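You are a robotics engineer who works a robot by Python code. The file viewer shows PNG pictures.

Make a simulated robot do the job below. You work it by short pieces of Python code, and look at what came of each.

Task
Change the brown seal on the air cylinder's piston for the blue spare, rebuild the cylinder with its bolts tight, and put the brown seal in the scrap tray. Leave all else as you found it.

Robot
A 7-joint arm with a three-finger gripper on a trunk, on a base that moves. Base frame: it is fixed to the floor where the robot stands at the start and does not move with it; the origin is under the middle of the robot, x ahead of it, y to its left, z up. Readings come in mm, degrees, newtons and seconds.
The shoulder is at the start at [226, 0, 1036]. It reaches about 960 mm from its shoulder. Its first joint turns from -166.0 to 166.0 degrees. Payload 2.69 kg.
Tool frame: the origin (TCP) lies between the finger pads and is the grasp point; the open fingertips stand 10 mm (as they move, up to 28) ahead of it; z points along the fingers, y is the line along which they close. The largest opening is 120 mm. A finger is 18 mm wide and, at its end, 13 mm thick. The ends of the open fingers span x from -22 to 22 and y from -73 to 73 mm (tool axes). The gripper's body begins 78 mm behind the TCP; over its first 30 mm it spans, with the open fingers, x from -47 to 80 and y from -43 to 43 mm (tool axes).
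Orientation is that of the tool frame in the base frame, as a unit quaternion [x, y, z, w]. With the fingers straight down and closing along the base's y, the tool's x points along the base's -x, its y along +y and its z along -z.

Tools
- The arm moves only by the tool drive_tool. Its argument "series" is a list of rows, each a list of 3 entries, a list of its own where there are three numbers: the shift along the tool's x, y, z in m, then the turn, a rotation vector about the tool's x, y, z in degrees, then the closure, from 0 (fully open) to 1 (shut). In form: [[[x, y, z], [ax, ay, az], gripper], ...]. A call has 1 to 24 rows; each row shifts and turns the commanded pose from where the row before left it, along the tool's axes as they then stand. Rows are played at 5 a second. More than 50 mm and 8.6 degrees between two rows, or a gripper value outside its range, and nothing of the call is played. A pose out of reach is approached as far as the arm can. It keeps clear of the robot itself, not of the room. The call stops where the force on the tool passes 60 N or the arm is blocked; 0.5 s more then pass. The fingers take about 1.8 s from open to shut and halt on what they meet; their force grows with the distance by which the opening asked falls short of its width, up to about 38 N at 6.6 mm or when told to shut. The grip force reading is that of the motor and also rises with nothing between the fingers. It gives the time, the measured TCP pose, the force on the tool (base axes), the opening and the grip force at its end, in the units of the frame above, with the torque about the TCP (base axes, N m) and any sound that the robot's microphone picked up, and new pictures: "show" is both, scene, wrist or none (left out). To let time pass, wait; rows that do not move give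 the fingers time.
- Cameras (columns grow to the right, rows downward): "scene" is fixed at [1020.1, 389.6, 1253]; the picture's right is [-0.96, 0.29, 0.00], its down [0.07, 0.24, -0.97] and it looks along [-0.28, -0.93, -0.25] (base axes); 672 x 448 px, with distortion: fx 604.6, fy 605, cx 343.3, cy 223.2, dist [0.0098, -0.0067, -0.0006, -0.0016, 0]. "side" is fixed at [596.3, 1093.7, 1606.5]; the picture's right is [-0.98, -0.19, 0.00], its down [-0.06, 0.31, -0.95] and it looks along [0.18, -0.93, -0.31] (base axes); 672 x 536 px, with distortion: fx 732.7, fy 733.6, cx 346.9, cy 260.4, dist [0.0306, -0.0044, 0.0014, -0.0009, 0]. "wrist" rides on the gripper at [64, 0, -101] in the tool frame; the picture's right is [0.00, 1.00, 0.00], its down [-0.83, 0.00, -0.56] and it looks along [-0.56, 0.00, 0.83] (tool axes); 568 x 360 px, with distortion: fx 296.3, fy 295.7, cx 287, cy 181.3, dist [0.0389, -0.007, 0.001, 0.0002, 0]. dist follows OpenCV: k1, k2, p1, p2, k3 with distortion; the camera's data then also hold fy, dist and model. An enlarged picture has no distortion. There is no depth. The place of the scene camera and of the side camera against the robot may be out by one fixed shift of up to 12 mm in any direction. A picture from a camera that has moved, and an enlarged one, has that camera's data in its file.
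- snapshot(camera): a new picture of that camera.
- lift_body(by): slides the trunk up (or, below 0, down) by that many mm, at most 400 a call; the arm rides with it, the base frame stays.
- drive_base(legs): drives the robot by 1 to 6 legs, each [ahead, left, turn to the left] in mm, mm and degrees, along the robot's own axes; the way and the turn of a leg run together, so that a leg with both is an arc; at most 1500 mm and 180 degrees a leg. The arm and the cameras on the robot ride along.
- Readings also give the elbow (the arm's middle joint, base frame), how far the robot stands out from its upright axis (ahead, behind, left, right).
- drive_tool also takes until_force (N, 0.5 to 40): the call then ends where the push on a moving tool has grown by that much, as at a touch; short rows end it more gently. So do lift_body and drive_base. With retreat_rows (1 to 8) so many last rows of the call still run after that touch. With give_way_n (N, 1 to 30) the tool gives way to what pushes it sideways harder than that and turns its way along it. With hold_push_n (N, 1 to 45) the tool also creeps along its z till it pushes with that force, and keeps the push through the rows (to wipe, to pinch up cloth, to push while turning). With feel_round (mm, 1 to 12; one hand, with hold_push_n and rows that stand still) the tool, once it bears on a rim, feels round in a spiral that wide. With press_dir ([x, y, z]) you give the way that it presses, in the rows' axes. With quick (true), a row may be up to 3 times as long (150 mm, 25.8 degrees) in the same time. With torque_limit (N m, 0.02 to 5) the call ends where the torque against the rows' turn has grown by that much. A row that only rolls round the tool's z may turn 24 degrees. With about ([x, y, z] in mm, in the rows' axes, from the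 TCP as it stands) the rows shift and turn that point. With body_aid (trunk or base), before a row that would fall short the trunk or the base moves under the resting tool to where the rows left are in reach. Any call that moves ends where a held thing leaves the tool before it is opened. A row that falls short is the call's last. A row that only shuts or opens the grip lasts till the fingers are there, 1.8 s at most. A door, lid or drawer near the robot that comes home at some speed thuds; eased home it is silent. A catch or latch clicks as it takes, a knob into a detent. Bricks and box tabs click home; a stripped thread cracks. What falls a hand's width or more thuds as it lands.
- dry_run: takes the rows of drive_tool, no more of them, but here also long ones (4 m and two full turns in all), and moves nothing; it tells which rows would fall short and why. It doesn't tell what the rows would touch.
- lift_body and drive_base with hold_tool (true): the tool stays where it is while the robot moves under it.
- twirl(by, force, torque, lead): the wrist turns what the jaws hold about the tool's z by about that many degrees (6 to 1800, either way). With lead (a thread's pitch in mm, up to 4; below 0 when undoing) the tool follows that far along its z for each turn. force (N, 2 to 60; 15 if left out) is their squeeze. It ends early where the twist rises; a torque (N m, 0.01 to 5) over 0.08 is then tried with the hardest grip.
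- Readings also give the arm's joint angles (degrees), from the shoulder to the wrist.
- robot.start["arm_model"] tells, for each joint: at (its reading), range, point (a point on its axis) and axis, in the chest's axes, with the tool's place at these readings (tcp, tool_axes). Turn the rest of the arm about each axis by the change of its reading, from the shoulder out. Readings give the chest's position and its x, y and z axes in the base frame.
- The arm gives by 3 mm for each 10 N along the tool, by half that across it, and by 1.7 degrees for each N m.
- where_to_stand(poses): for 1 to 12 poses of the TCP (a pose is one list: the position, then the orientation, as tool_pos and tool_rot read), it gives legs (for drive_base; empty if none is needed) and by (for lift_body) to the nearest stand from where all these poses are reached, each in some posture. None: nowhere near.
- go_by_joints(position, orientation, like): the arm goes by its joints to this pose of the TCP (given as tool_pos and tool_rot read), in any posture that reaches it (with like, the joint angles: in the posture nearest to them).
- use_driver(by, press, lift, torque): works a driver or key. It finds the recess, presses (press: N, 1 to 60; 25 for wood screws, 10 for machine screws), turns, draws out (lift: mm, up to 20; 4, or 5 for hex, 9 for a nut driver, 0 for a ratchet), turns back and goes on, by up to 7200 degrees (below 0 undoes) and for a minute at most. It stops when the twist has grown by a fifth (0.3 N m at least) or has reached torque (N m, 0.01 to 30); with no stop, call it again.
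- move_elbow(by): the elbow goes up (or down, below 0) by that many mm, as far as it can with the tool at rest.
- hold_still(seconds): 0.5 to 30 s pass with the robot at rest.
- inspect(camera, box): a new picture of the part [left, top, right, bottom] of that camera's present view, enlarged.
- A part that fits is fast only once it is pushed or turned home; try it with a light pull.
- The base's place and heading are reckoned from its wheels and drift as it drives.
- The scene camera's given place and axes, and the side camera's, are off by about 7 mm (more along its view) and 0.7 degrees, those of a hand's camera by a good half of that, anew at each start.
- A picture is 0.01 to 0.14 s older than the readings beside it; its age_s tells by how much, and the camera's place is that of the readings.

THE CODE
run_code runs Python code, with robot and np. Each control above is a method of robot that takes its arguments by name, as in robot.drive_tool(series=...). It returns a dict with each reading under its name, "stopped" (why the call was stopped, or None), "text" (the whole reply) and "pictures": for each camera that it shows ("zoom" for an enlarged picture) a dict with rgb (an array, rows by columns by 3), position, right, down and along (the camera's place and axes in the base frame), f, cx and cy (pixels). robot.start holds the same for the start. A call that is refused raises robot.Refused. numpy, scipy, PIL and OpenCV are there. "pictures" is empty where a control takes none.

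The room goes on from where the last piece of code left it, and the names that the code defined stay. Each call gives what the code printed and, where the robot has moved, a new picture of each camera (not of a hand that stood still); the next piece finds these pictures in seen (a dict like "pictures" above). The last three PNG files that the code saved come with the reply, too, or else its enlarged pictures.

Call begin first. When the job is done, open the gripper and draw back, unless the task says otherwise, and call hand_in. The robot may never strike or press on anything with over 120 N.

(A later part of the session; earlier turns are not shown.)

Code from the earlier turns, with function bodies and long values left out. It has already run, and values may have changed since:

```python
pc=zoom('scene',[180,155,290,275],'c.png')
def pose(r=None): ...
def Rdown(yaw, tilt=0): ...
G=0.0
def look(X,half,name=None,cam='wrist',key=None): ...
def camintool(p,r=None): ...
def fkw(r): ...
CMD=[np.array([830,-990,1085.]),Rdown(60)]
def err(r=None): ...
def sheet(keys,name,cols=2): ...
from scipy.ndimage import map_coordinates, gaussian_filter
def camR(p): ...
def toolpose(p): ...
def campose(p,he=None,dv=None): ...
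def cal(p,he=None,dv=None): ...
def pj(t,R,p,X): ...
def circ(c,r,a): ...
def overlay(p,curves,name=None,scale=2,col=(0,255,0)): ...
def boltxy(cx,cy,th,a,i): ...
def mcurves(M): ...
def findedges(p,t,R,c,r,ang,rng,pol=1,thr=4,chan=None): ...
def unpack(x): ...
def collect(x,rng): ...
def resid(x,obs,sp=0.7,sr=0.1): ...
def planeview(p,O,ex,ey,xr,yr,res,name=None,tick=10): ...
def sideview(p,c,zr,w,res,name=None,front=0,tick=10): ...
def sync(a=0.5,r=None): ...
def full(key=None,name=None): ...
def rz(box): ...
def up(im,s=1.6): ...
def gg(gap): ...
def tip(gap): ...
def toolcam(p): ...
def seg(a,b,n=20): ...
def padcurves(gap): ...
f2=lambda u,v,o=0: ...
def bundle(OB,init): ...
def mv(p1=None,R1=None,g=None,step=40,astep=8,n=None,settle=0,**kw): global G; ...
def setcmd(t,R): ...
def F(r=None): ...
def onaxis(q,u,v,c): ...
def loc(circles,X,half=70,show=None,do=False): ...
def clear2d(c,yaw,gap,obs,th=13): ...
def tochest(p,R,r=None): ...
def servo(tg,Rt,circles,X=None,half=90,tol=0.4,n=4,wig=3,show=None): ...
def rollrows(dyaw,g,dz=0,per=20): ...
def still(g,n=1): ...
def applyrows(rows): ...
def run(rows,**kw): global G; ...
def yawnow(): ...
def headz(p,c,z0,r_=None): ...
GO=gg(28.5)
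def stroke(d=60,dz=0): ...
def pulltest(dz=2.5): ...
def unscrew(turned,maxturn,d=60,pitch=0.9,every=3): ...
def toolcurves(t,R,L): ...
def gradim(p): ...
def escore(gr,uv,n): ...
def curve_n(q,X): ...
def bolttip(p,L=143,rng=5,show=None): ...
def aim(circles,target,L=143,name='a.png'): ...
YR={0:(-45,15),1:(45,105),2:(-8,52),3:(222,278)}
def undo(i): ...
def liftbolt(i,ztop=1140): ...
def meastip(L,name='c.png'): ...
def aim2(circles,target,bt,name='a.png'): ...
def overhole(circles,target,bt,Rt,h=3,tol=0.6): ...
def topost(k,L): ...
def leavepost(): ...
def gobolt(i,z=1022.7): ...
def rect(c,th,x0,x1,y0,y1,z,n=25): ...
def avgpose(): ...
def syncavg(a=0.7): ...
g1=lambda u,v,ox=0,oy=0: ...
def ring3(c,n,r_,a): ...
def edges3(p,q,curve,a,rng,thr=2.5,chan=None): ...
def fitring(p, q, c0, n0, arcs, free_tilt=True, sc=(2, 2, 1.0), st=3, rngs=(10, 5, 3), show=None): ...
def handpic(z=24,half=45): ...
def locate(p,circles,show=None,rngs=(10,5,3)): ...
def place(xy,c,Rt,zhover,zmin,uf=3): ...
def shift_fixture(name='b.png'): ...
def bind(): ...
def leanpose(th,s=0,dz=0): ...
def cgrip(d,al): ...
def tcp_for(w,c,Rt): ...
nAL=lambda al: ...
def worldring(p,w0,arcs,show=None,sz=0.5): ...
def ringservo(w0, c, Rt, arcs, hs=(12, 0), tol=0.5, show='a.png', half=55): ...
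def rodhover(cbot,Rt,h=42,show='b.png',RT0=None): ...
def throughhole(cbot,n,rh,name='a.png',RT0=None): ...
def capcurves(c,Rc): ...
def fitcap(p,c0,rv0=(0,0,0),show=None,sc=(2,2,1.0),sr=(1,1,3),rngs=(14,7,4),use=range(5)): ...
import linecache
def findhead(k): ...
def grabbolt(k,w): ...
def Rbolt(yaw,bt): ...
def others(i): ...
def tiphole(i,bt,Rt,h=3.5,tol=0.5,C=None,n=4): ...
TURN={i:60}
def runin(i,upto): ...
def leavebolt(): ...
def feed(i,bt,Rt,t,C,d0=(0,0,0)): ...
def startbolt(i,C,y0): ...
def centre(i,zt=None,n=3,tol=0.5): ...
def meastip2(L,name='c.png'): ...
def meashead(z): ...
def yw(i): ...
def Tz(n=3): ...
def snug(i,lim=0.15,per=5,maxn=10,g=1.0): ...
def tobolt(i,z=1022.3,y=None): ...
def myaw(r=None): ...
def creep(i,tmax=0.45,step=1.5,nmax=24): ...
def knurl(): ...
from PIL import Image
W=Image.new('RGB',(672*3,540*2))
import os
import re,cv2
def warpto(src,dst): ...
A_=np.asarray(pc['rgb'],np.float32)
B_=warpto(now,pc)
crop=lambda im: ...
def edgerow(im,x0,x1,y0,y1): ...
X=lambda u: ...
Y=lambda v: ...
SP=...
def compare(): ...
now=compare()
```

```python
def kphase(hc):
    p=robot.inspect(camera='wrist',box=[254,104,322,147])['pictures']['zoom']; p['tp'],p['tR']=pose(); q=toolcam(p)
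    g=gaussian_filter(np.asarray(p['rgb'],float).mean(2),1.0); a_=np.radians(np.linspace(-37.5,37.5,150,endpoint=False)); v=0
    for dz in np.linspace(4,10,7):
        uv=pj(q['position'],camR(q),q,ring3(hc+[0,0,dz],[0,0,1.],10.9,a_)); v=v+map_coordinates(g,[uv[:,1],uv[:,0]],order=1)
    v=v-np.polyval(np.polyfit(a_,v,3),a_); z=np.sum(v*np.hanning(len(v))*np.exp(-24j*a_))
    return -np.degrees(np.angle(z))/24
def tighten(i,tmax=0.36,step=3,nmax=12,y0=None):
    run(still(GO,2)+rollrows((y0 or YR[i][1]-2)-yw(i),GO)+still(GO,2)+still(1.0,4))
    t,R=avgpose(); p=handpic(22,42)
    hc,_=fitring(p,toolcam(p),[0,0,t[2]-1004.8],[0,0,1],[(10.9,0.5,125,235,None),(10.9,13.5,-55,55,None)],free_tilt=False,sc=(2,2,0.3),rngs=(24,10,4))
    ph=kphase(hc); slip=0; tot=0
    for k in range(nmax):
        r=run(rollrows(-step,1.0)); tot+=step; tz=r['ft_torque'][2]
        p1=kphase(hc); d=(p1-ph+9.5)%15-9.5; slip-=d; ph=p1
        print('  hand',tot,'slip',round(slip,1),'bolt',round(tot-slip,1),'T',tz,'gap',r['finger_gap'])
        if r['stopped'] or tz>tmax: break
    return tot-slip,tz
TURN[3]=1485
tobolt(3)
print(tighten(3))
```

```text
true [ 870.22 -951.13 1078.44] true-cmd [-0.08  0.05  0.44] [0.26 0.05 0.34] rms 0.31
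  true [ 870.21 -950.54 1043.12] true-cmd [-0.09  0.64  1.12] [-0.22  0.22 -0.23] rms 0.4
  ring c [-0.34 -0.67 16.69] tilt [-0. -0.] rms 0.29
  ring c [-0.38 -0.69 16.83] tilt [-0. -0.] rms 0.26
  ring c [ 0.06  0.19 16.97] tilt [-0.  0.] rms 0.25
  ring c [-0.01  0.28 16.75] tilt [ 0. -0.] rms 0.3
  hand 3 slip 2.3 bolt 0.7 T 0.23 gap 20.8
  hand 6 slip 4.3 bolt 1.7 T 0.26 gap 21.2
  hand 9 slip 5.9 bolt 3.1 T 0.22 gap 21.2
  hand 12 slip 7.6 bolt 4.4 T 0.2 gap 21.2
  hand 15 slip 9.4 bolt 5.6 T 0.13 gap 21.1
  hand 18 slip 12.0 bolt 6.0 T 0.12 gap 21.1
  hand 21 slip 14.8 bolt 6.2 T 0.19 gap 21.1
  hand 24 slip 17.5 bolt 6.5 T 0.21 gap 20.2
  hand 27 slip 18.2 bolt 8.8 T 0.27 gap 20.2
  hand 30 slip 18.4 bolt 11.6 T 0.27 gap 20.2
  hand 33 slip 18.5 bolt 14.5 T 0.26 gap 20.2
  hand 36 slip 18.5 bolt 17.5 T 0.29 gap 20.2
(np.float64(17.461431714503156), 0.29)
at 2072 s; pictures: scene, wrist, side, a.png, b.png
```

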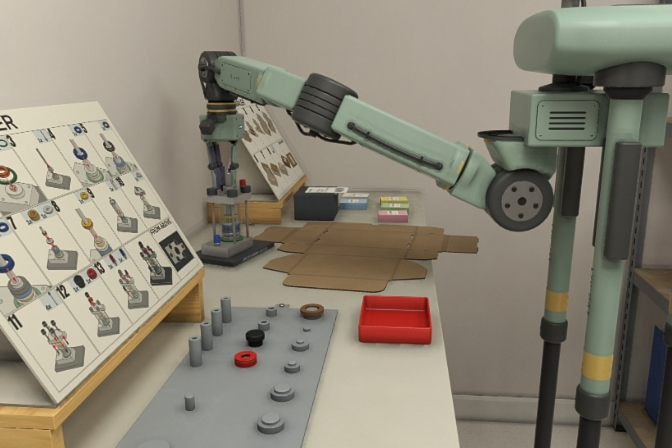

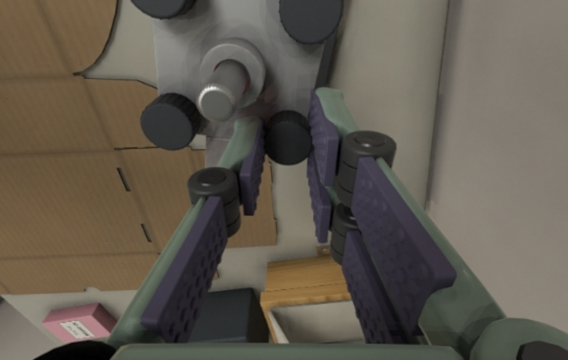

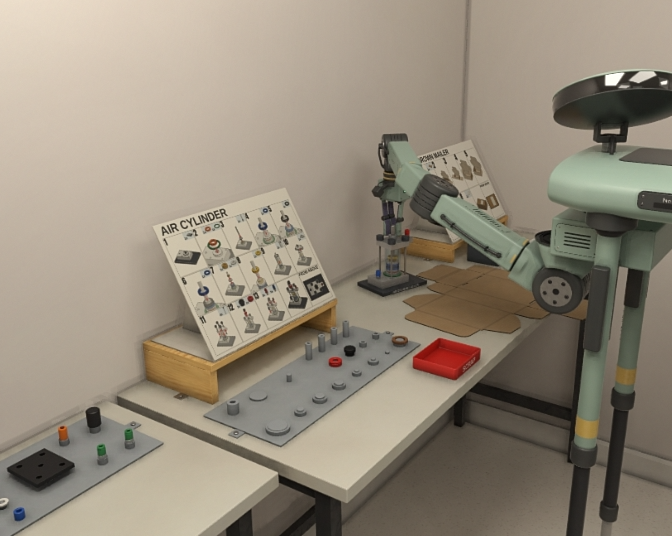

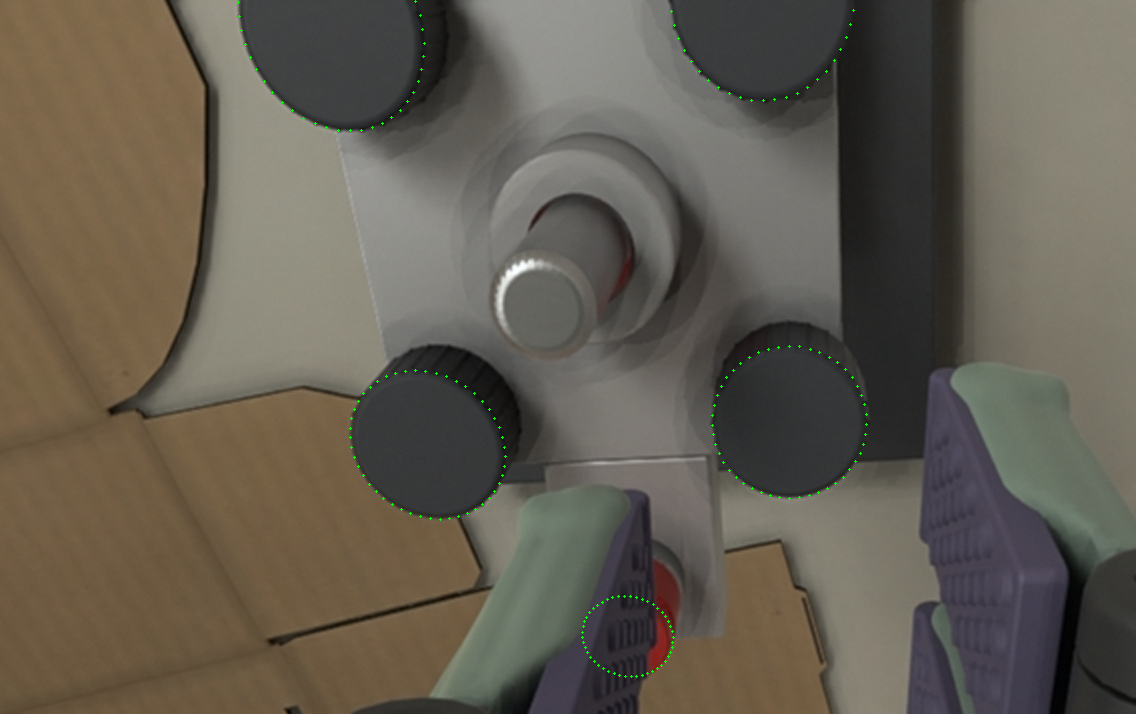

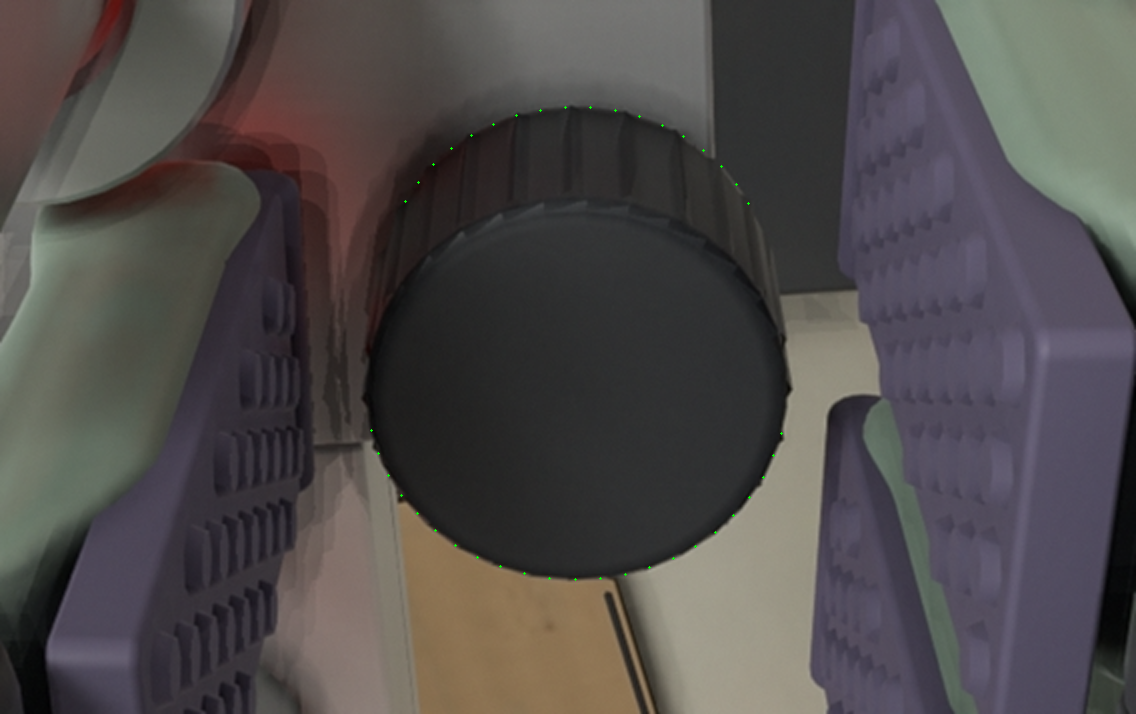

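```python
def tighten(i,step=3,nmax=16,y0=None,goal=0.26,maxbolt=40):
    run(still(GO,2)+rollrows((y0 or YR[i][1]-2)-yw(i),GO)+still(GO,2)+still(1.0,4))
    t,R=avgpose(); p=handpic(22,42)
    hc,_=fitring(p,toolcam(p),[0,0,t[2]-1004.8],[0,0,1],[(10.9,0.5,125,235,None),(10.9,13.5,-55,55,None)],free_tilt=False,sc=(2,2,0.3),rngs=(24,10,4))
    ph=kphase(hc); slip=0; tot=0; hist=[]
    for k in range(nmax):
        r=run(rollrows(-step,1.0)); tot+=step; tz=r['ft_torque'][2]; hist.append(tz)
        p1=kphase(hc); d=(p1-ph+9.5)%15-9.5; slip-=d; ph=p1
        print('  hand',tot,'slip',round(slip,1),'bolt',round(tot-slip,1),'T',tz,'gap',r['finger_gap'])
        if r['stopped'] or tz>0.36 or (len(hist)>=3 and np.mean(hist[-3:])>=goal) or tot-slip>maxbolt: break
    TURN[i]+=tot-slip
    return tot-slip,np.mean(hist[-3:])
TURN[3]+=17
leavebolt(); mv([850,-915,1088],Rdown(170)); mv([855,-890,1088],Rdown(100))
tobolt(1); print(tighten(1))
```

```text
true [ 864.71 -878.17 1077.59] true-cmd [-1.17  0.01 -0.41] [ 0.09 -0.3  -0.13] rms 0.22
  true [ 865.32 -878.68 1041.73] true-cmd [-0.56 -0.49 -0.27] [ 0.01 -0.34 -0.03] rms 0.27
  ring c [ 0.09  0.6  17.31] tilt [0. 0.] rms 0.4
  ring c [ 0.49  0.62 16.64] tilt [-0. -0.] rms 0.51
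  ring c [-0.36 -0.28 17.41] tilt [0. 0.] rms 0.37
  ring c [ 0.09  0.17 16.92] tilt [0. 0.] rms 0.48
  hand 3 slip 2.1 bolt 0.9 T 0.25 gap 21.1
  hand 6 slip 4.5 bolt 1.5 T 0.2 gap 21.1
  hand 9 slip 7.2 bolt 1.8 T 0.16 gap 21.1
  hand 12 slip 8.1 bolt 3.9 T 0.27 gap 21.1
  hand 15 slip 8.7 bolt 6.3 T 0.28 gap 21.1
  hand 18 slip 10.6 bolt 7.4 T 0.29 gap 20.9
(np.float64(7.401654257216212), np.float64(0.28))
at 2094 s; pictures: scene, wrist, side, a.png, b.png
```

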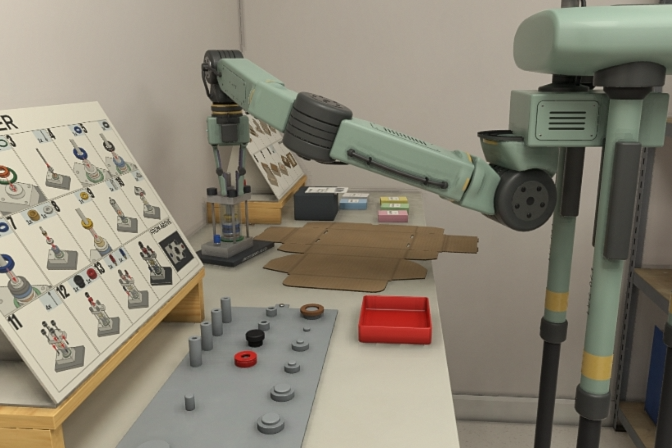

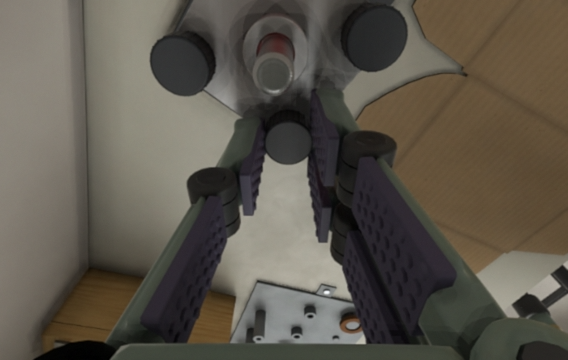

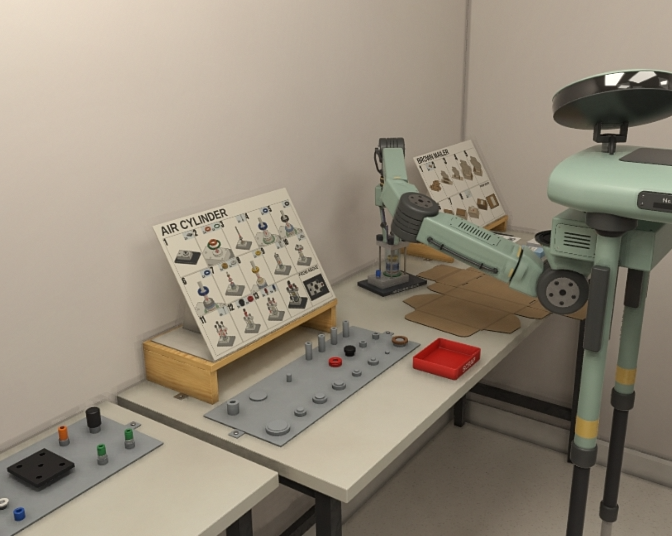

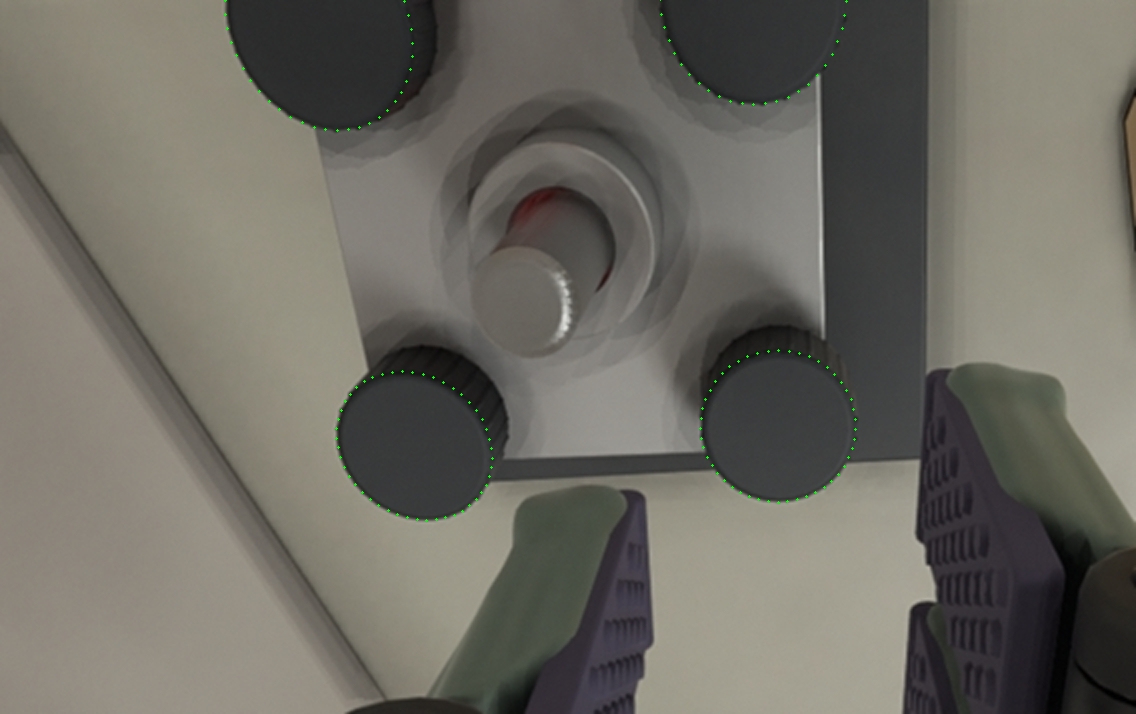

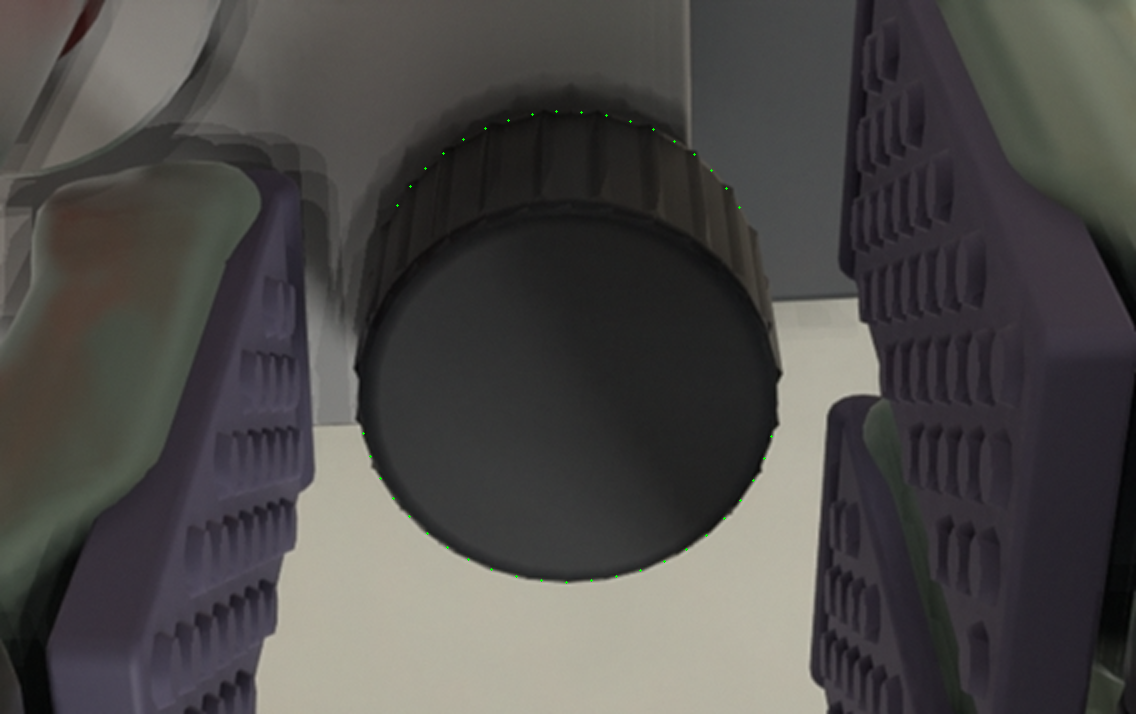

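```python
print(tighten(1,goal=0.32,maxbolt=12,nmax=12))
leavebolt()
tobolt(0); print(tighten(0,goal=0.32,maxbolt=22,nmax=18))
leavebolt(); now=compare()
```

```text
ring c [ 1.05  0.08 16.85] tilt [-0.  0.] rms 0.46
  hand 3 slip 0.9 bolt 2.1 T 0.25 gap 20.9
  hand 6 slip 1.6 bolt 4.4 T 0.23 gap 20.9
  hand 9 slip 2.1 bolt 6.9 T 0.26 gap 20.9
  hand 12 slip 2.4 bolt 9.6 T 0.26 gap 20.9
  hand 15 slip 2.7 bolt 12.3 T 0.3 gap 20.9
(np.float64(12.300568456866845), np.float64(0.2733333333333334))
  true [ 905.4  -910.82 1077.68] true-cmd [ 0.81  1.65 -0.32] [-0.21  0.69  0.05] rms 0.33
  true [ 904.7  -912.58 1041.8 ] true-cmd [ 0.12 -0.11 -0.2 ] [ 0.15 -0.23  0.07] rms 0.31
  ring c [ 0.29  0.5  17.11] tilt [0. 0.] rms 0.26
  ring c [ 0.22  0.52 17.24] tilt [0. 0.] rms 0.3
  ring c [-0.12 -0.31 17.02] tilt [ 0. -0.] rms 0.32
  ring c [-0.48  0.18 17.68] tilt [-0. -0.] rms 0.38
  hand 3 slip 0.1 bolt 2.9 T 0.07 gap 20.7
  hand 6 slip 0.3 bolt 5.7 T 0.12 gap 20.7
  hand 9 slip 0.3 bolt 8.7 T 0.07 gap 20.7
  hand 12 slip 0.3 bolt 11.7 T 0.08 gap 20.7
  hand 15 slip 0.3 bolt 14.7 T 0.09 gap 20.7
  hand 18 slip 0.3 bolt 17.7 T 0.1 gap 20.7
  hand 21 slip 0.3 bolt 20.7 T 0.09 gap 20.7
  hand 24 slip 0.3 bolt 23.7 T 0.1 gap 20.7
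(np.float64(23.711862887417876), np.float64(0.09666666666666668))
b0 top lower than at first by 0.026 mm
b0 bot lower than at first by 0.009 mm
b1 bot lower than at first by 0.143 mm
b2 top lower than at first by 0.126 mm
b2 bot lower than at first by 0.037 mm
b3 top lower than at first by 1.303 mm
shelf lower than at first by -0.004 mm
at 2123 s; pictures: scene, wrist, side, a.png, b.png
```

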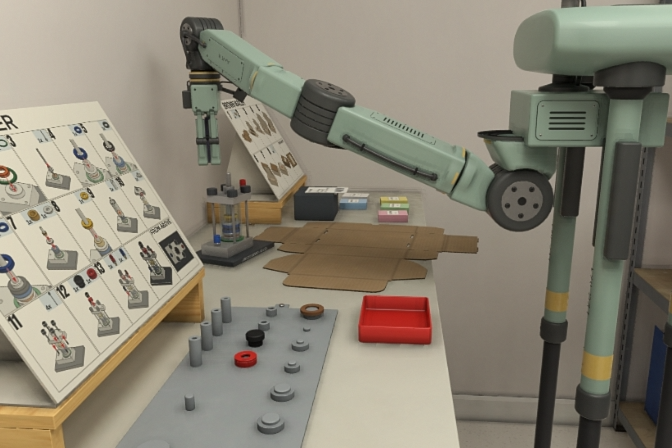

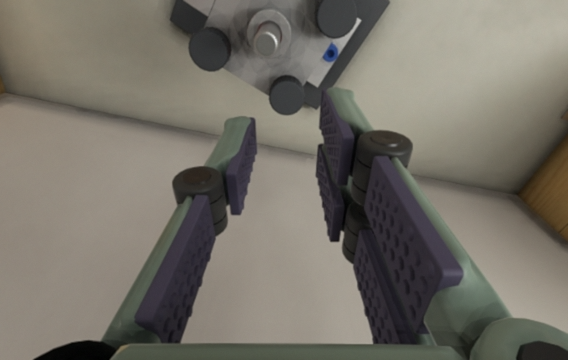

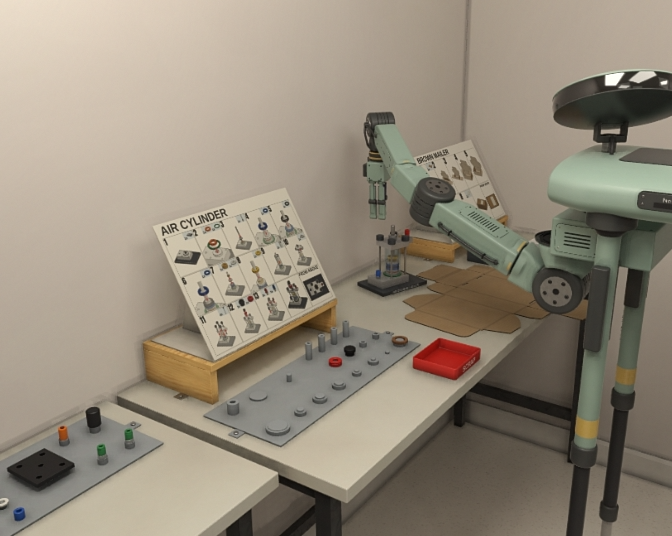

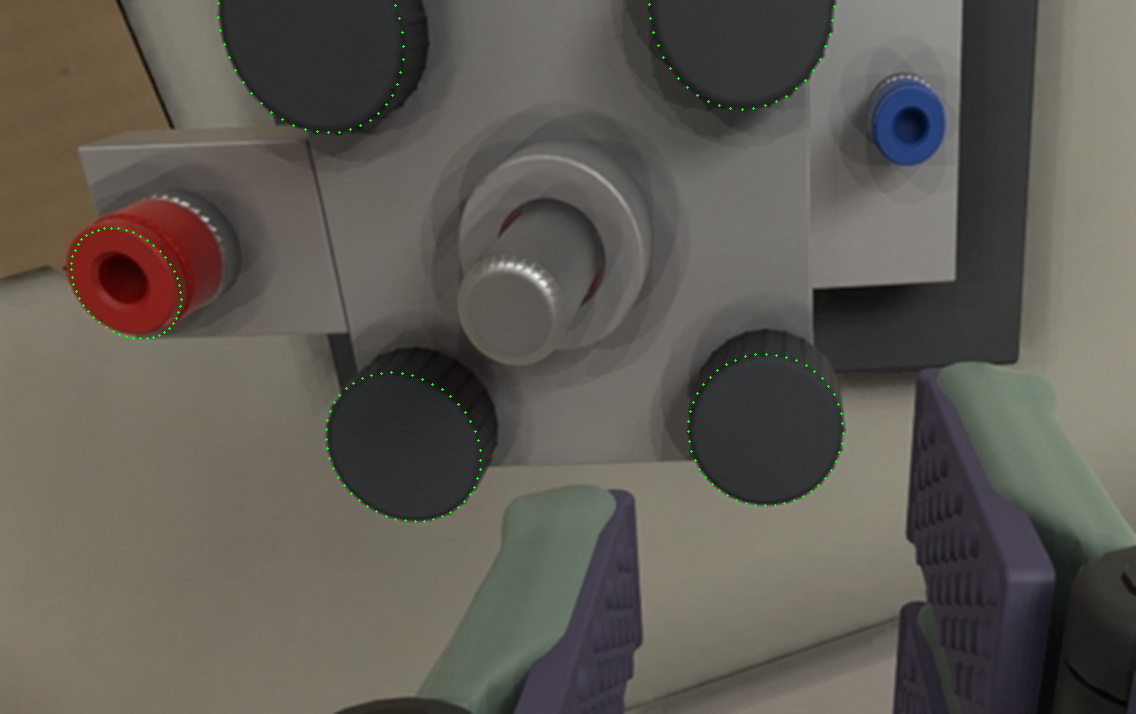

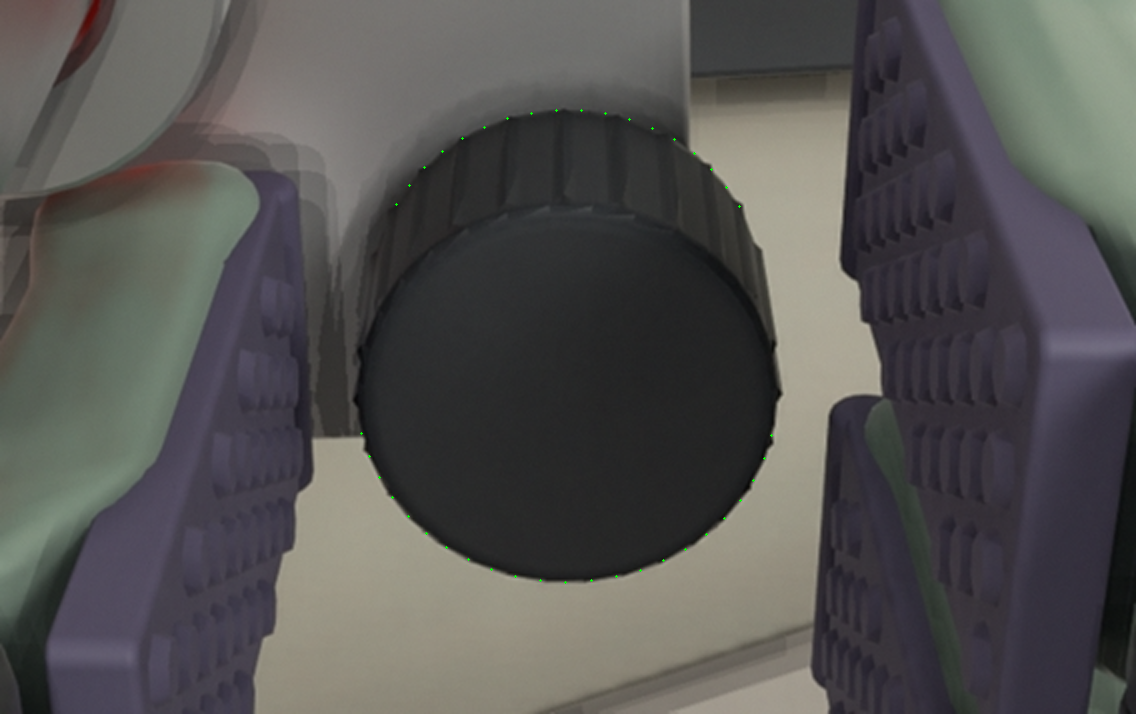

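```python
print(CMD[0],yawnow(),G,TURN)
tobolt(0)
for k in range(3):
    d,tq=tighten(0,goal=0.25,maxbolt=55,nmax=18); print('->',d,tq,TURN[0])
    if tq>0.17: break
```

```text
[ 904.59 -912.47 1085.  ] -11.00000000000001 0.7625 {1: np.float64(1495.0654600308353), 3: 1502, 0: np.float64(1523.2728890689941), 2: np.float64(1546.7272414620315)}
  true [ 904.77 -912.03 1078.32] true-cmd [0.18 0.45 0.32] [-0.11  0.11  0.03] rms 0.36
  true [ 904.9  -912.33 1041.88] true-cmd [ 0.31  0.14 -0.12] [-0.09  0.1   0.04] rms 0.37
  ring c [ 0.    0.4  17.05] tilt [-0. -0.] rms 0.28
  ring c [-0.33  0.21 16.85] tilt [ 0. -0.] rms 0.39
  hand 3 slip 0.1 bolt 2.9 T 0.11 gap 21.0
  hand 6 slip -0.0 bolt 6.0 T 0.09 gap 21.0
  hand 9 slip 0.0 bolt 9.0 T 0.13 gap 21.0
  hand 12 slip 0.1 bolt 11.9 T 0.15 gap 21.0
  hand 15 slip 0.1 bolt 14.9 T 0.18 gap 21.0
  hand 18 slip 0.2 bolt 17.8 T 0.13 gap 21.0
  hand 21 slip 0.1 bolt 20.9 T 0.18 gap 21.0
  hand 24 slip 0.1 bolt 23.9 T 0.15 gap 21.0
  hand 27 slip 0.1 bolt 26.9 T 0.13 gap 21.0
  hand 30 slip 0.0 bolt 30.0 T 0.02 gap 21.0
  hand 33 slip 0.1 bolt 32.9 T 0.12 gap 21.0
  hand 36 slip 0.2 bolt 35.8 T 0.18 gap 21.0
  hand 39 slip 0.3 bolt 38.7 T 0.17 gap 21.0
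  hand 42 slip 0.7 bolt 41.3 T 0.16 gap 21.0
  hand 45 slip 1.0 bolt 44.0 T 0.14 gap 21.0
  hand 48 slip 1.1 bolt 46.9 T 0.19 gap 21.0
  hand 51 slip 1.5 bolt 49.5 T 0.24 gap 21.0
  hand 54 slip 1.9 bolt 52.1 T 0.2 gap 21.0
-> 52.14231028086149 0.21 1575.4151993498556
at 2141 s; pictures: scene, wrist, side, a.png, b.png
```

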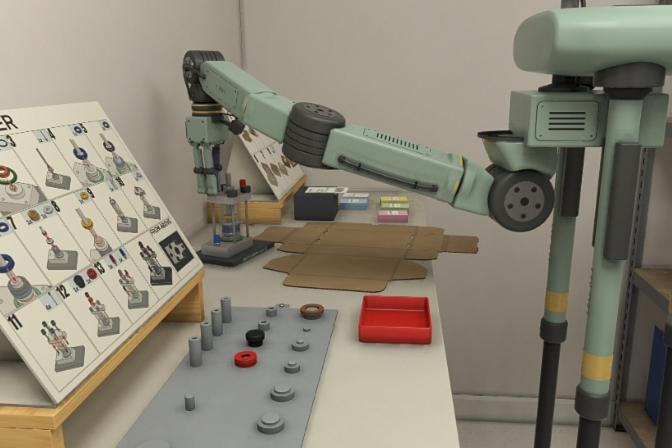

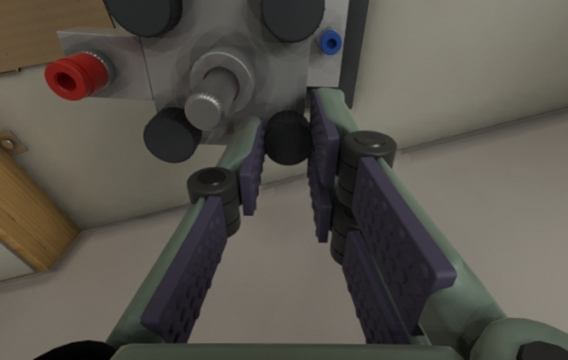

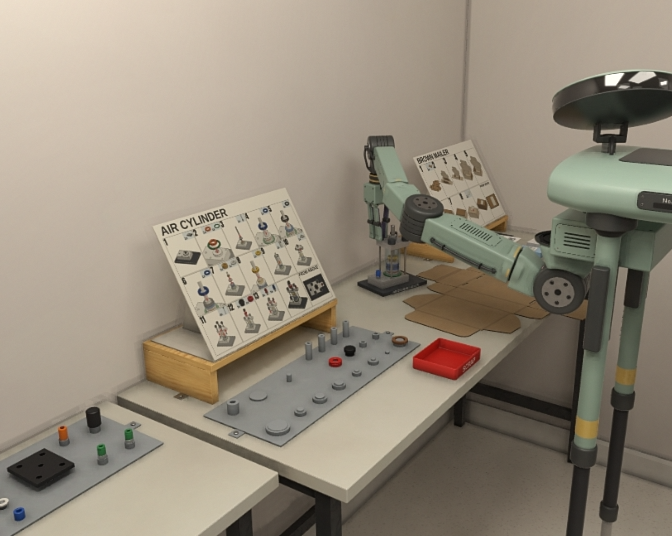

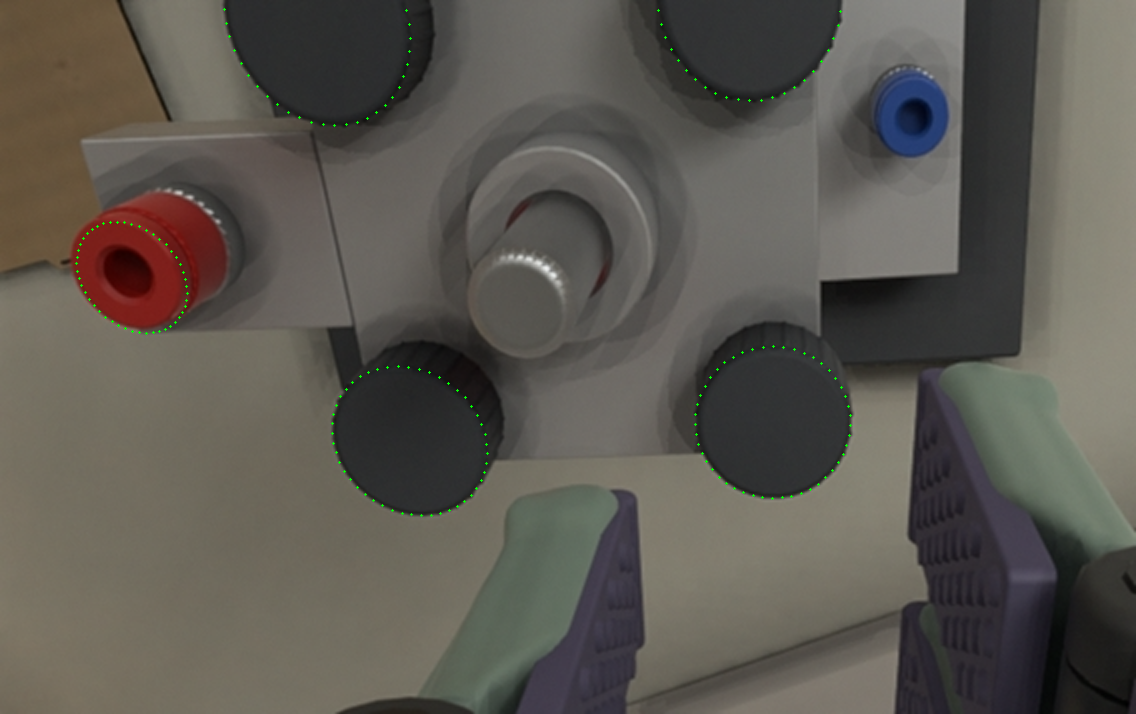

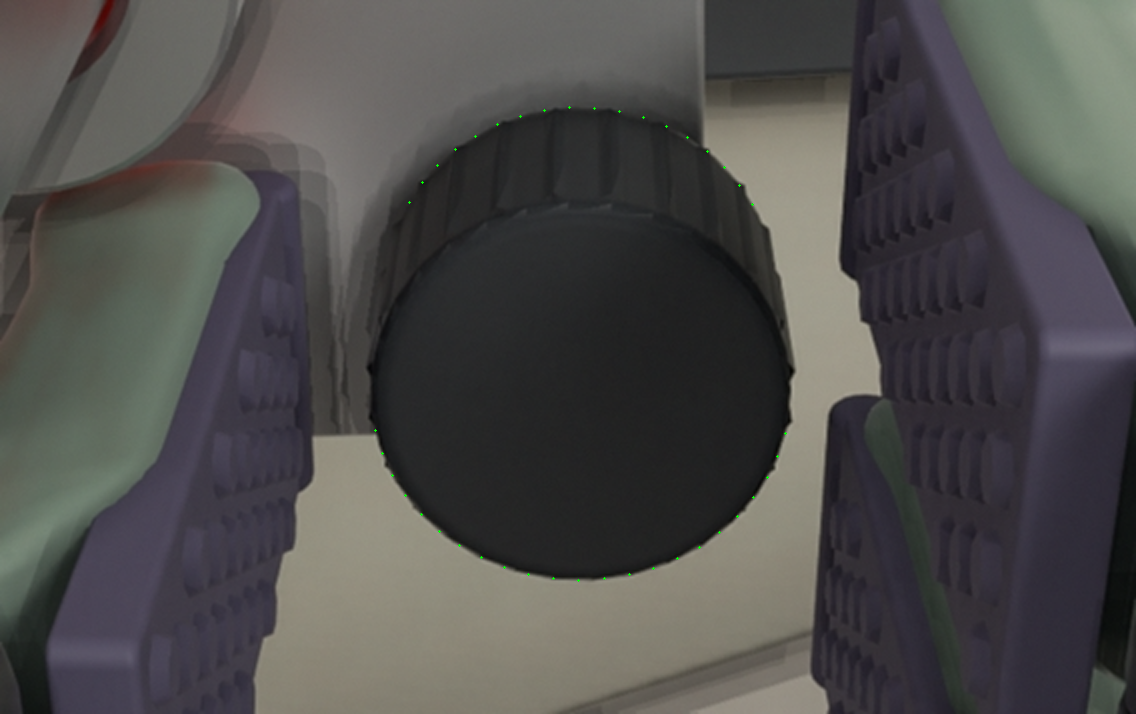

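```python
d,tq=tighten(0,goal=0.265,maxbolt=40,nmax=18); print('->',d,tq,TURN[0])
leavebolt()
tobolt(2)
for k in range(3):
    d,tq=tighten(2,goal=0.265,maxbolt=55,nmax=18); print('->',d,tq,TURN[2])
    if tq>0.24 or d<15: break
leavebolt(); now=compare()
```

```text
ring c [-0.09  0.27 18.52] tilt [ 0. -0.] rms 0.45
  hand 3 slip 0.3 bolt 2.7 T 0.03 gap 21.0
  hand 6 slip 1.0 bolt 5.0 T 0.21 gap 21.0
  hand 9 slip 1.9 bolt 7.1 T 0.19 gap 21.0
  hand 12 slip 2.0 bolt 10.0 T 0.17 gap 21.0
  hand 15 slip 2.1 bolt 12.9 T 0.23 gap 21.0
  hand 18 slip 3.3 bolt 14.7 T 0.2 gap 21.0
  hand 21 slip 3.5 bolt 17.5 T 0.23 gap 21.0
  hand 24 slip 3.6 bolt 20.4 T 0.28 gap 21.0
  hand 27 slip 4.0 bolt 23.0 T 0.23 gap 21.0
  hand 30 slip 7.0 bolt 23.0 T 0.17 gap 20.8
  hand 33 slip 9.3 bolt 23.7 T 0.21 gap 20.8
  hand 36 slip 12.8 bolt 23.2 T 0.21 gap 20.3
  hand 39 slip 15.2 bolt 23.8 T 0.34 gap 21.1
  hand 42 slip 17.9 bolt 24.1 T 0.27 gap 21.1
-> 24.057264913193766 0.2733333333333334 1599.4724642630495
  true [ 832.1  -916.25 1077.61] true-cmd [ 0.51  0.64 -0.39] [ 0.24 -0.19 -0.24] rms 0.34
  true [ 831.19 -918.1  1041.87] true-cmd [-0.4  -1.21 -0.13] [-0.17 -0.09  0.21] rms 0.34
  ring c [-0.91 -0.31 17.82] tilt [ 0. -0.] rms 0.42
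  ring c [ 0.19 -0.15 17.68] tilt [ 0. -0.] rms 0.43
  ring c [ 0.27  0.24 17.36] tilt [ 0. -0.] rms 0.34
  hand 3 slip -0.2 bolt 3.2 T 0.22 gap 21.5
  hand 6 slip -0.2 bolt 6.2 T 0.19 gap 21.5
  hand 9 slip -0.3 bolt 9.3 T 0.07 gap 21.5
  hand 12 slip 0.1 bolt 11.9 T 0.25 gap 21.5
  hand 15 slip 0.7 bolt 14.3 T 0.24 gap 21.5
  hand 18 slip 0.9 bolt 17.1 T 0.21 gap 21.5
  hand 21 slip 2.4 bolt 18.6 T 0.18 gap 21.0
  hand 24 slip 3.7 bolt 20.3 T 0.27 gap 21.4
  hand 27 slip 5.5 bolt 21.5 T 0.16 gap 20.8
  hand 30 slip 7.9 bolt 22.1 T 0.13 gap 20.8
  hand 33 slip 10.7 bolt 22.3 T 0.23 gap 20.8
  hand 36 slip 12.9 bolt 23.1 T 0.24 gap 20.8
  hand 39 slip 14.0 bolt 25.0 T 0.19 gap 20.5
  hand 42 slip 14.1 bolt 27.9 T 0.25 gap 20.5
  hand 45 slip 14.4 bolt 30.6 T 0.27 gap 20.5
  hand 48 slip 14.8 bolt 33.2 T 0.15 gap 20.5
  hand 51 slip 15.0 bolt 36.0 T 0.29 gap 20.5
  hand 54 slip 15.2 bolt 38.8 T 0.22 gap 20.5
-> 38.83028709614686 0.21999999999999997 1585.5575285581783
  ring c [ 0.48  0.11 19.11] tilt [ 0. -0.] rms 0.24
  hand 3 slip 1.4 bolt 1.6 T 0.21 gap 21.0
  hand 6 slip 4.3 bolt 1.7 T 0.22 gap 21.0
  hand 9 slip 6.1 bolt 2.9 T 0.26 gap 21.0
  hand 12 slip 8.3 bolt 3.7 T 0.3 gap 21.0
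  hand 15 slip 11.5 bolt 3.5 T 0.17 gap 21.0
  hand 18 slip 14.0 bolt 4.0 T 0.12 gap 20.8
  hand 21 slip 16.8 bolt 4.2 T 0.16 gap 20.8
  hand 24 slip 19.3 bolt 4.7 T 0.21 gap 20.8
  hand 27 slip 21.5 bolt 5.5 T 0.24 gap 20.5
  hand 30 slip 22.3 bolt 7.7 T 0.28 gap 20.7
  hand 33 slip 22.4 bolt 10.6 T 0.36 gap 20.7
-> 10.555235845314787 0.29333333333333333 1596.1127644034932
b0 top lower than at first by 0.134 mm
b0 bot lower than at first by 0.088 mm
b1 bot lower than at first by 0.235 mm
b2 top lower than at first by 0.167 mm
b2 bot lower than at first by 0.074 mm
b3 top lower than at first by 1.258 mm
shelf lower than at first by -0.032 mm
at 2186 s; pictures: scene, wrist, side, a.png, b.png
```

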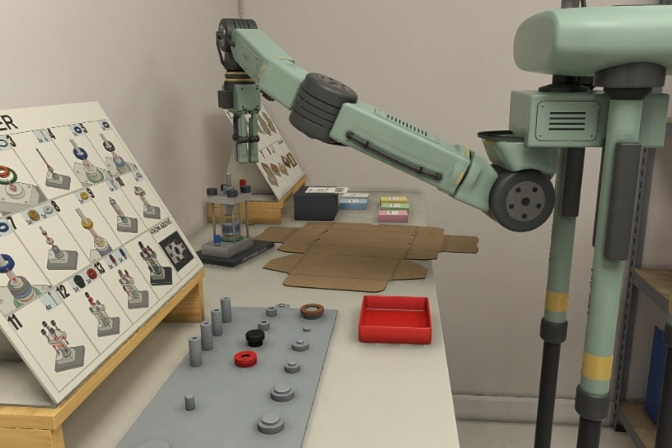

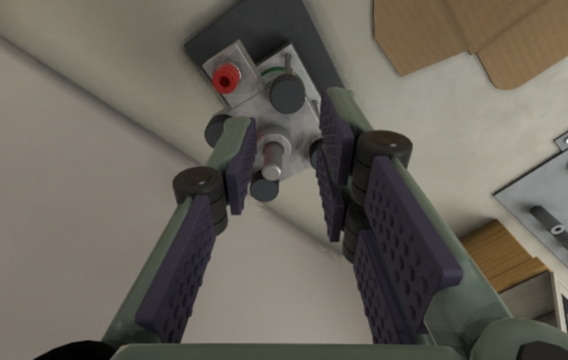

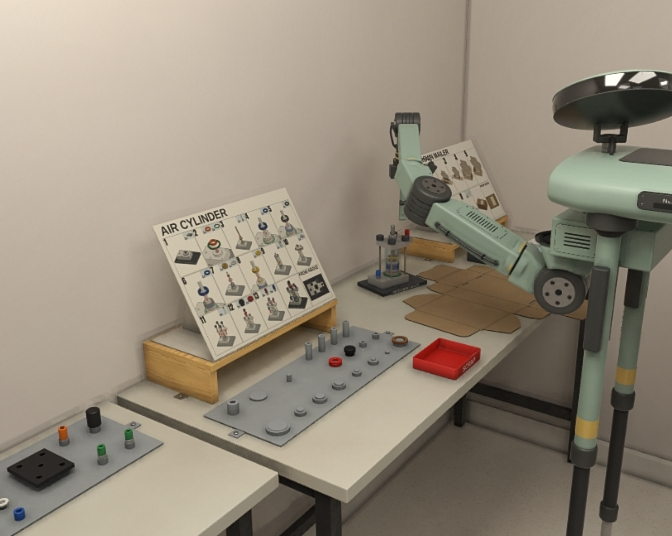

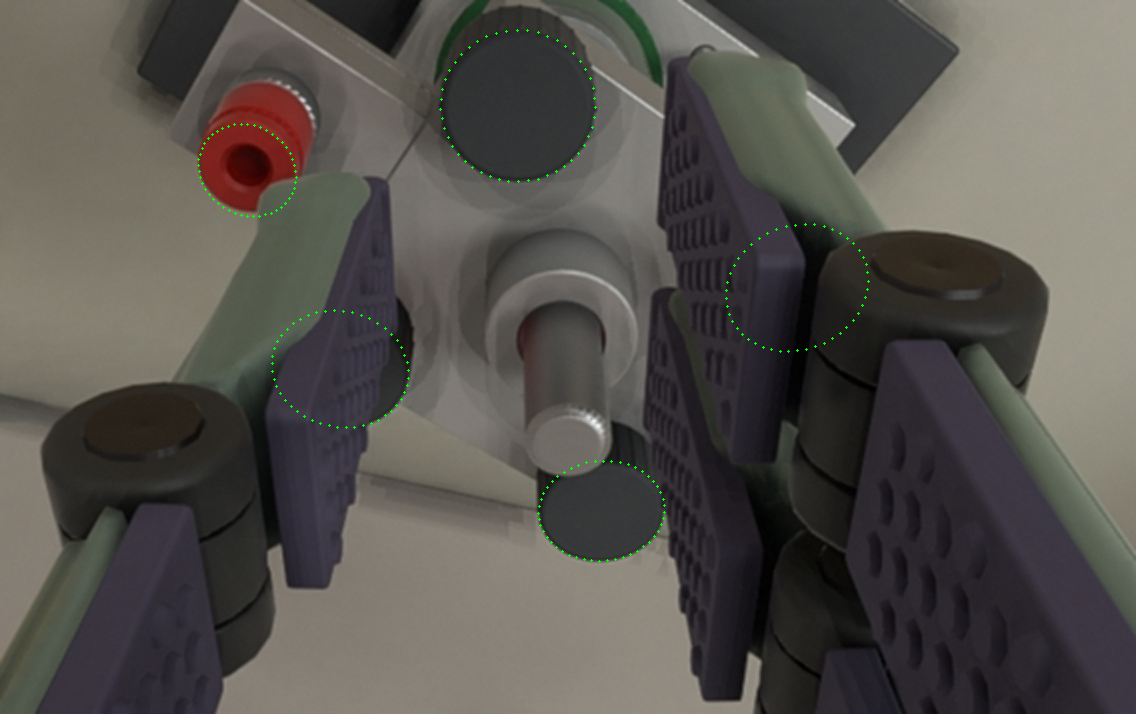

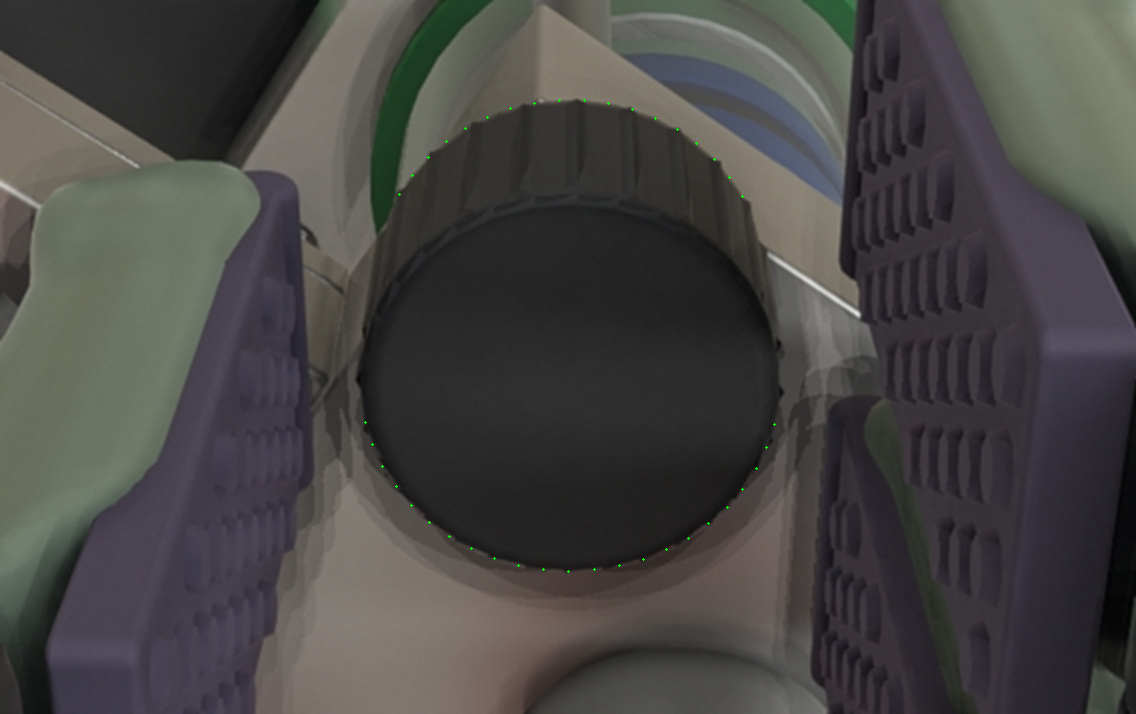

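```python
tobolt(1); d,tq=tighten(1,goal=0.26,maxbolt=45,nmax=18); print('->',d,tq,TURN[1])
leavebolt()
mv([845,-885,1088],Rdown(135)); mv([850,-915,1088],Rdown(200))
tobolt(3); d,tq=tighten(3,goal=0.26,maxbolt=45,nmax=15); print('->',d,tq,TURN[3])
leavebolt(); now=compare()
```

```text
true [ 866.16 -878.06 1078.6 ] true-cmd [0.28 0.12 0.6 ] [-0.15 -0.1  -0.1 ] rms 0.3
  true [ 864.97 -878.85 1042.38] true-cmd [-0.9  -0.67  0.38] [ 0.07  0.32 -0.14] rms 0.26
  ring c [ 0.72 -0.27 16.7 ] tilt [ 0. -0.] rms 0.47
  ring c [ 0.65 -0.24 16.84] tilt [ 0. -0.] rms 0.45
  ring c [-0.25  0.18 16.83] tilt [ 0. -0.] rms 0.44
  ring c [-0.19  0.21 16.31] tilt [0. 0.] rms 0.34
  hand 3 slip 0.0 bolt 3.0 T 0.23 gap 21.3
  hand 6 slip 0.4 bolt 5.6 T 0.28 gap 21.3
  hand 9 slip 1.1 bolt 7.9 T 0.23 gap 21.3
  hand 12 slip 2.0 bolt 10.0 T 0.21 gap 21.3
  hand 15 slip 2.4 bolt 12.6 T 0.27 gap 21.3
  hand 18 slip 5.2 bolt 12.8 T 0.11 gap 20.6
  hand 21 slip 7.6 bolt 13.4 T 0.09 gap 20.6
  hand 24 slip 10.3 bolt 13.7 T 0.17 gap 20.6
  hand 27 slip 13.2 bolt 13.8 T 0.19 gap 20.4
  hand 30 slip 13.7 bolt 16.3 T 0.24 gap 20.4
  hand 33 slip 14.3 bolt 18.7 T 0.27 gap 20.4
  hand 36 slip 14.4 bolt 21.6 T 0.27 gap 20.4
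-> 21.621455880511448 0.26 1516.6869159113467
  true [ 870.29 -951.67 1077.09] true-cmd [-0.01 -0.49 -0.91] [ 0.2  -0.23  0.28] rms 0.35
  true [ 870.01 -951.56 1041.29] true-cmd [-0.28 -0.38 -0.71] [-0.03  0.16 -0.26] rms 0.42
  ring c [-0.85  0.12 17.1 ] tilt [0. 0.] rms 0.32
  ring c [-0.46 -0.46 17.92] tilt [0. 0.] rms 0.49
  ring c [ 0.21  0.45 17.61] tilt [0. 0.] rms 0.37
  ring c [-0.15  0.16 17.78] tilt [-0.  0.] rms 0.3
  hand 3 slip 2.1 bolt 0.9 T 0.18 gap 20.5
  hand 6 slip 3.9 bolt 2.1 T 0.25 gap 20.5
  hand 9 slip 4.5 bolt 4.5 T 0.22 gap 20.5
  hand 12 slip 4.9 bolt 7.1 T 0.31 gap 20.5
-> 7.097819407789226 0.26 1509.0978194077893
b0 top lower than at first by 0.122 mm
b0 bot lower than at first by 0.036 mm
b1 bot lower than at first by 0.264 mm
b2 top lower than at first by 0.168 mm
b2 bot lower than at first by 0.052 mm
b3 top lower than at first by 1.313 mm
shelf lower than at first by 0.037 mm
at 2227 s; pictures: scene, wrist, side, a.png, b.png
```

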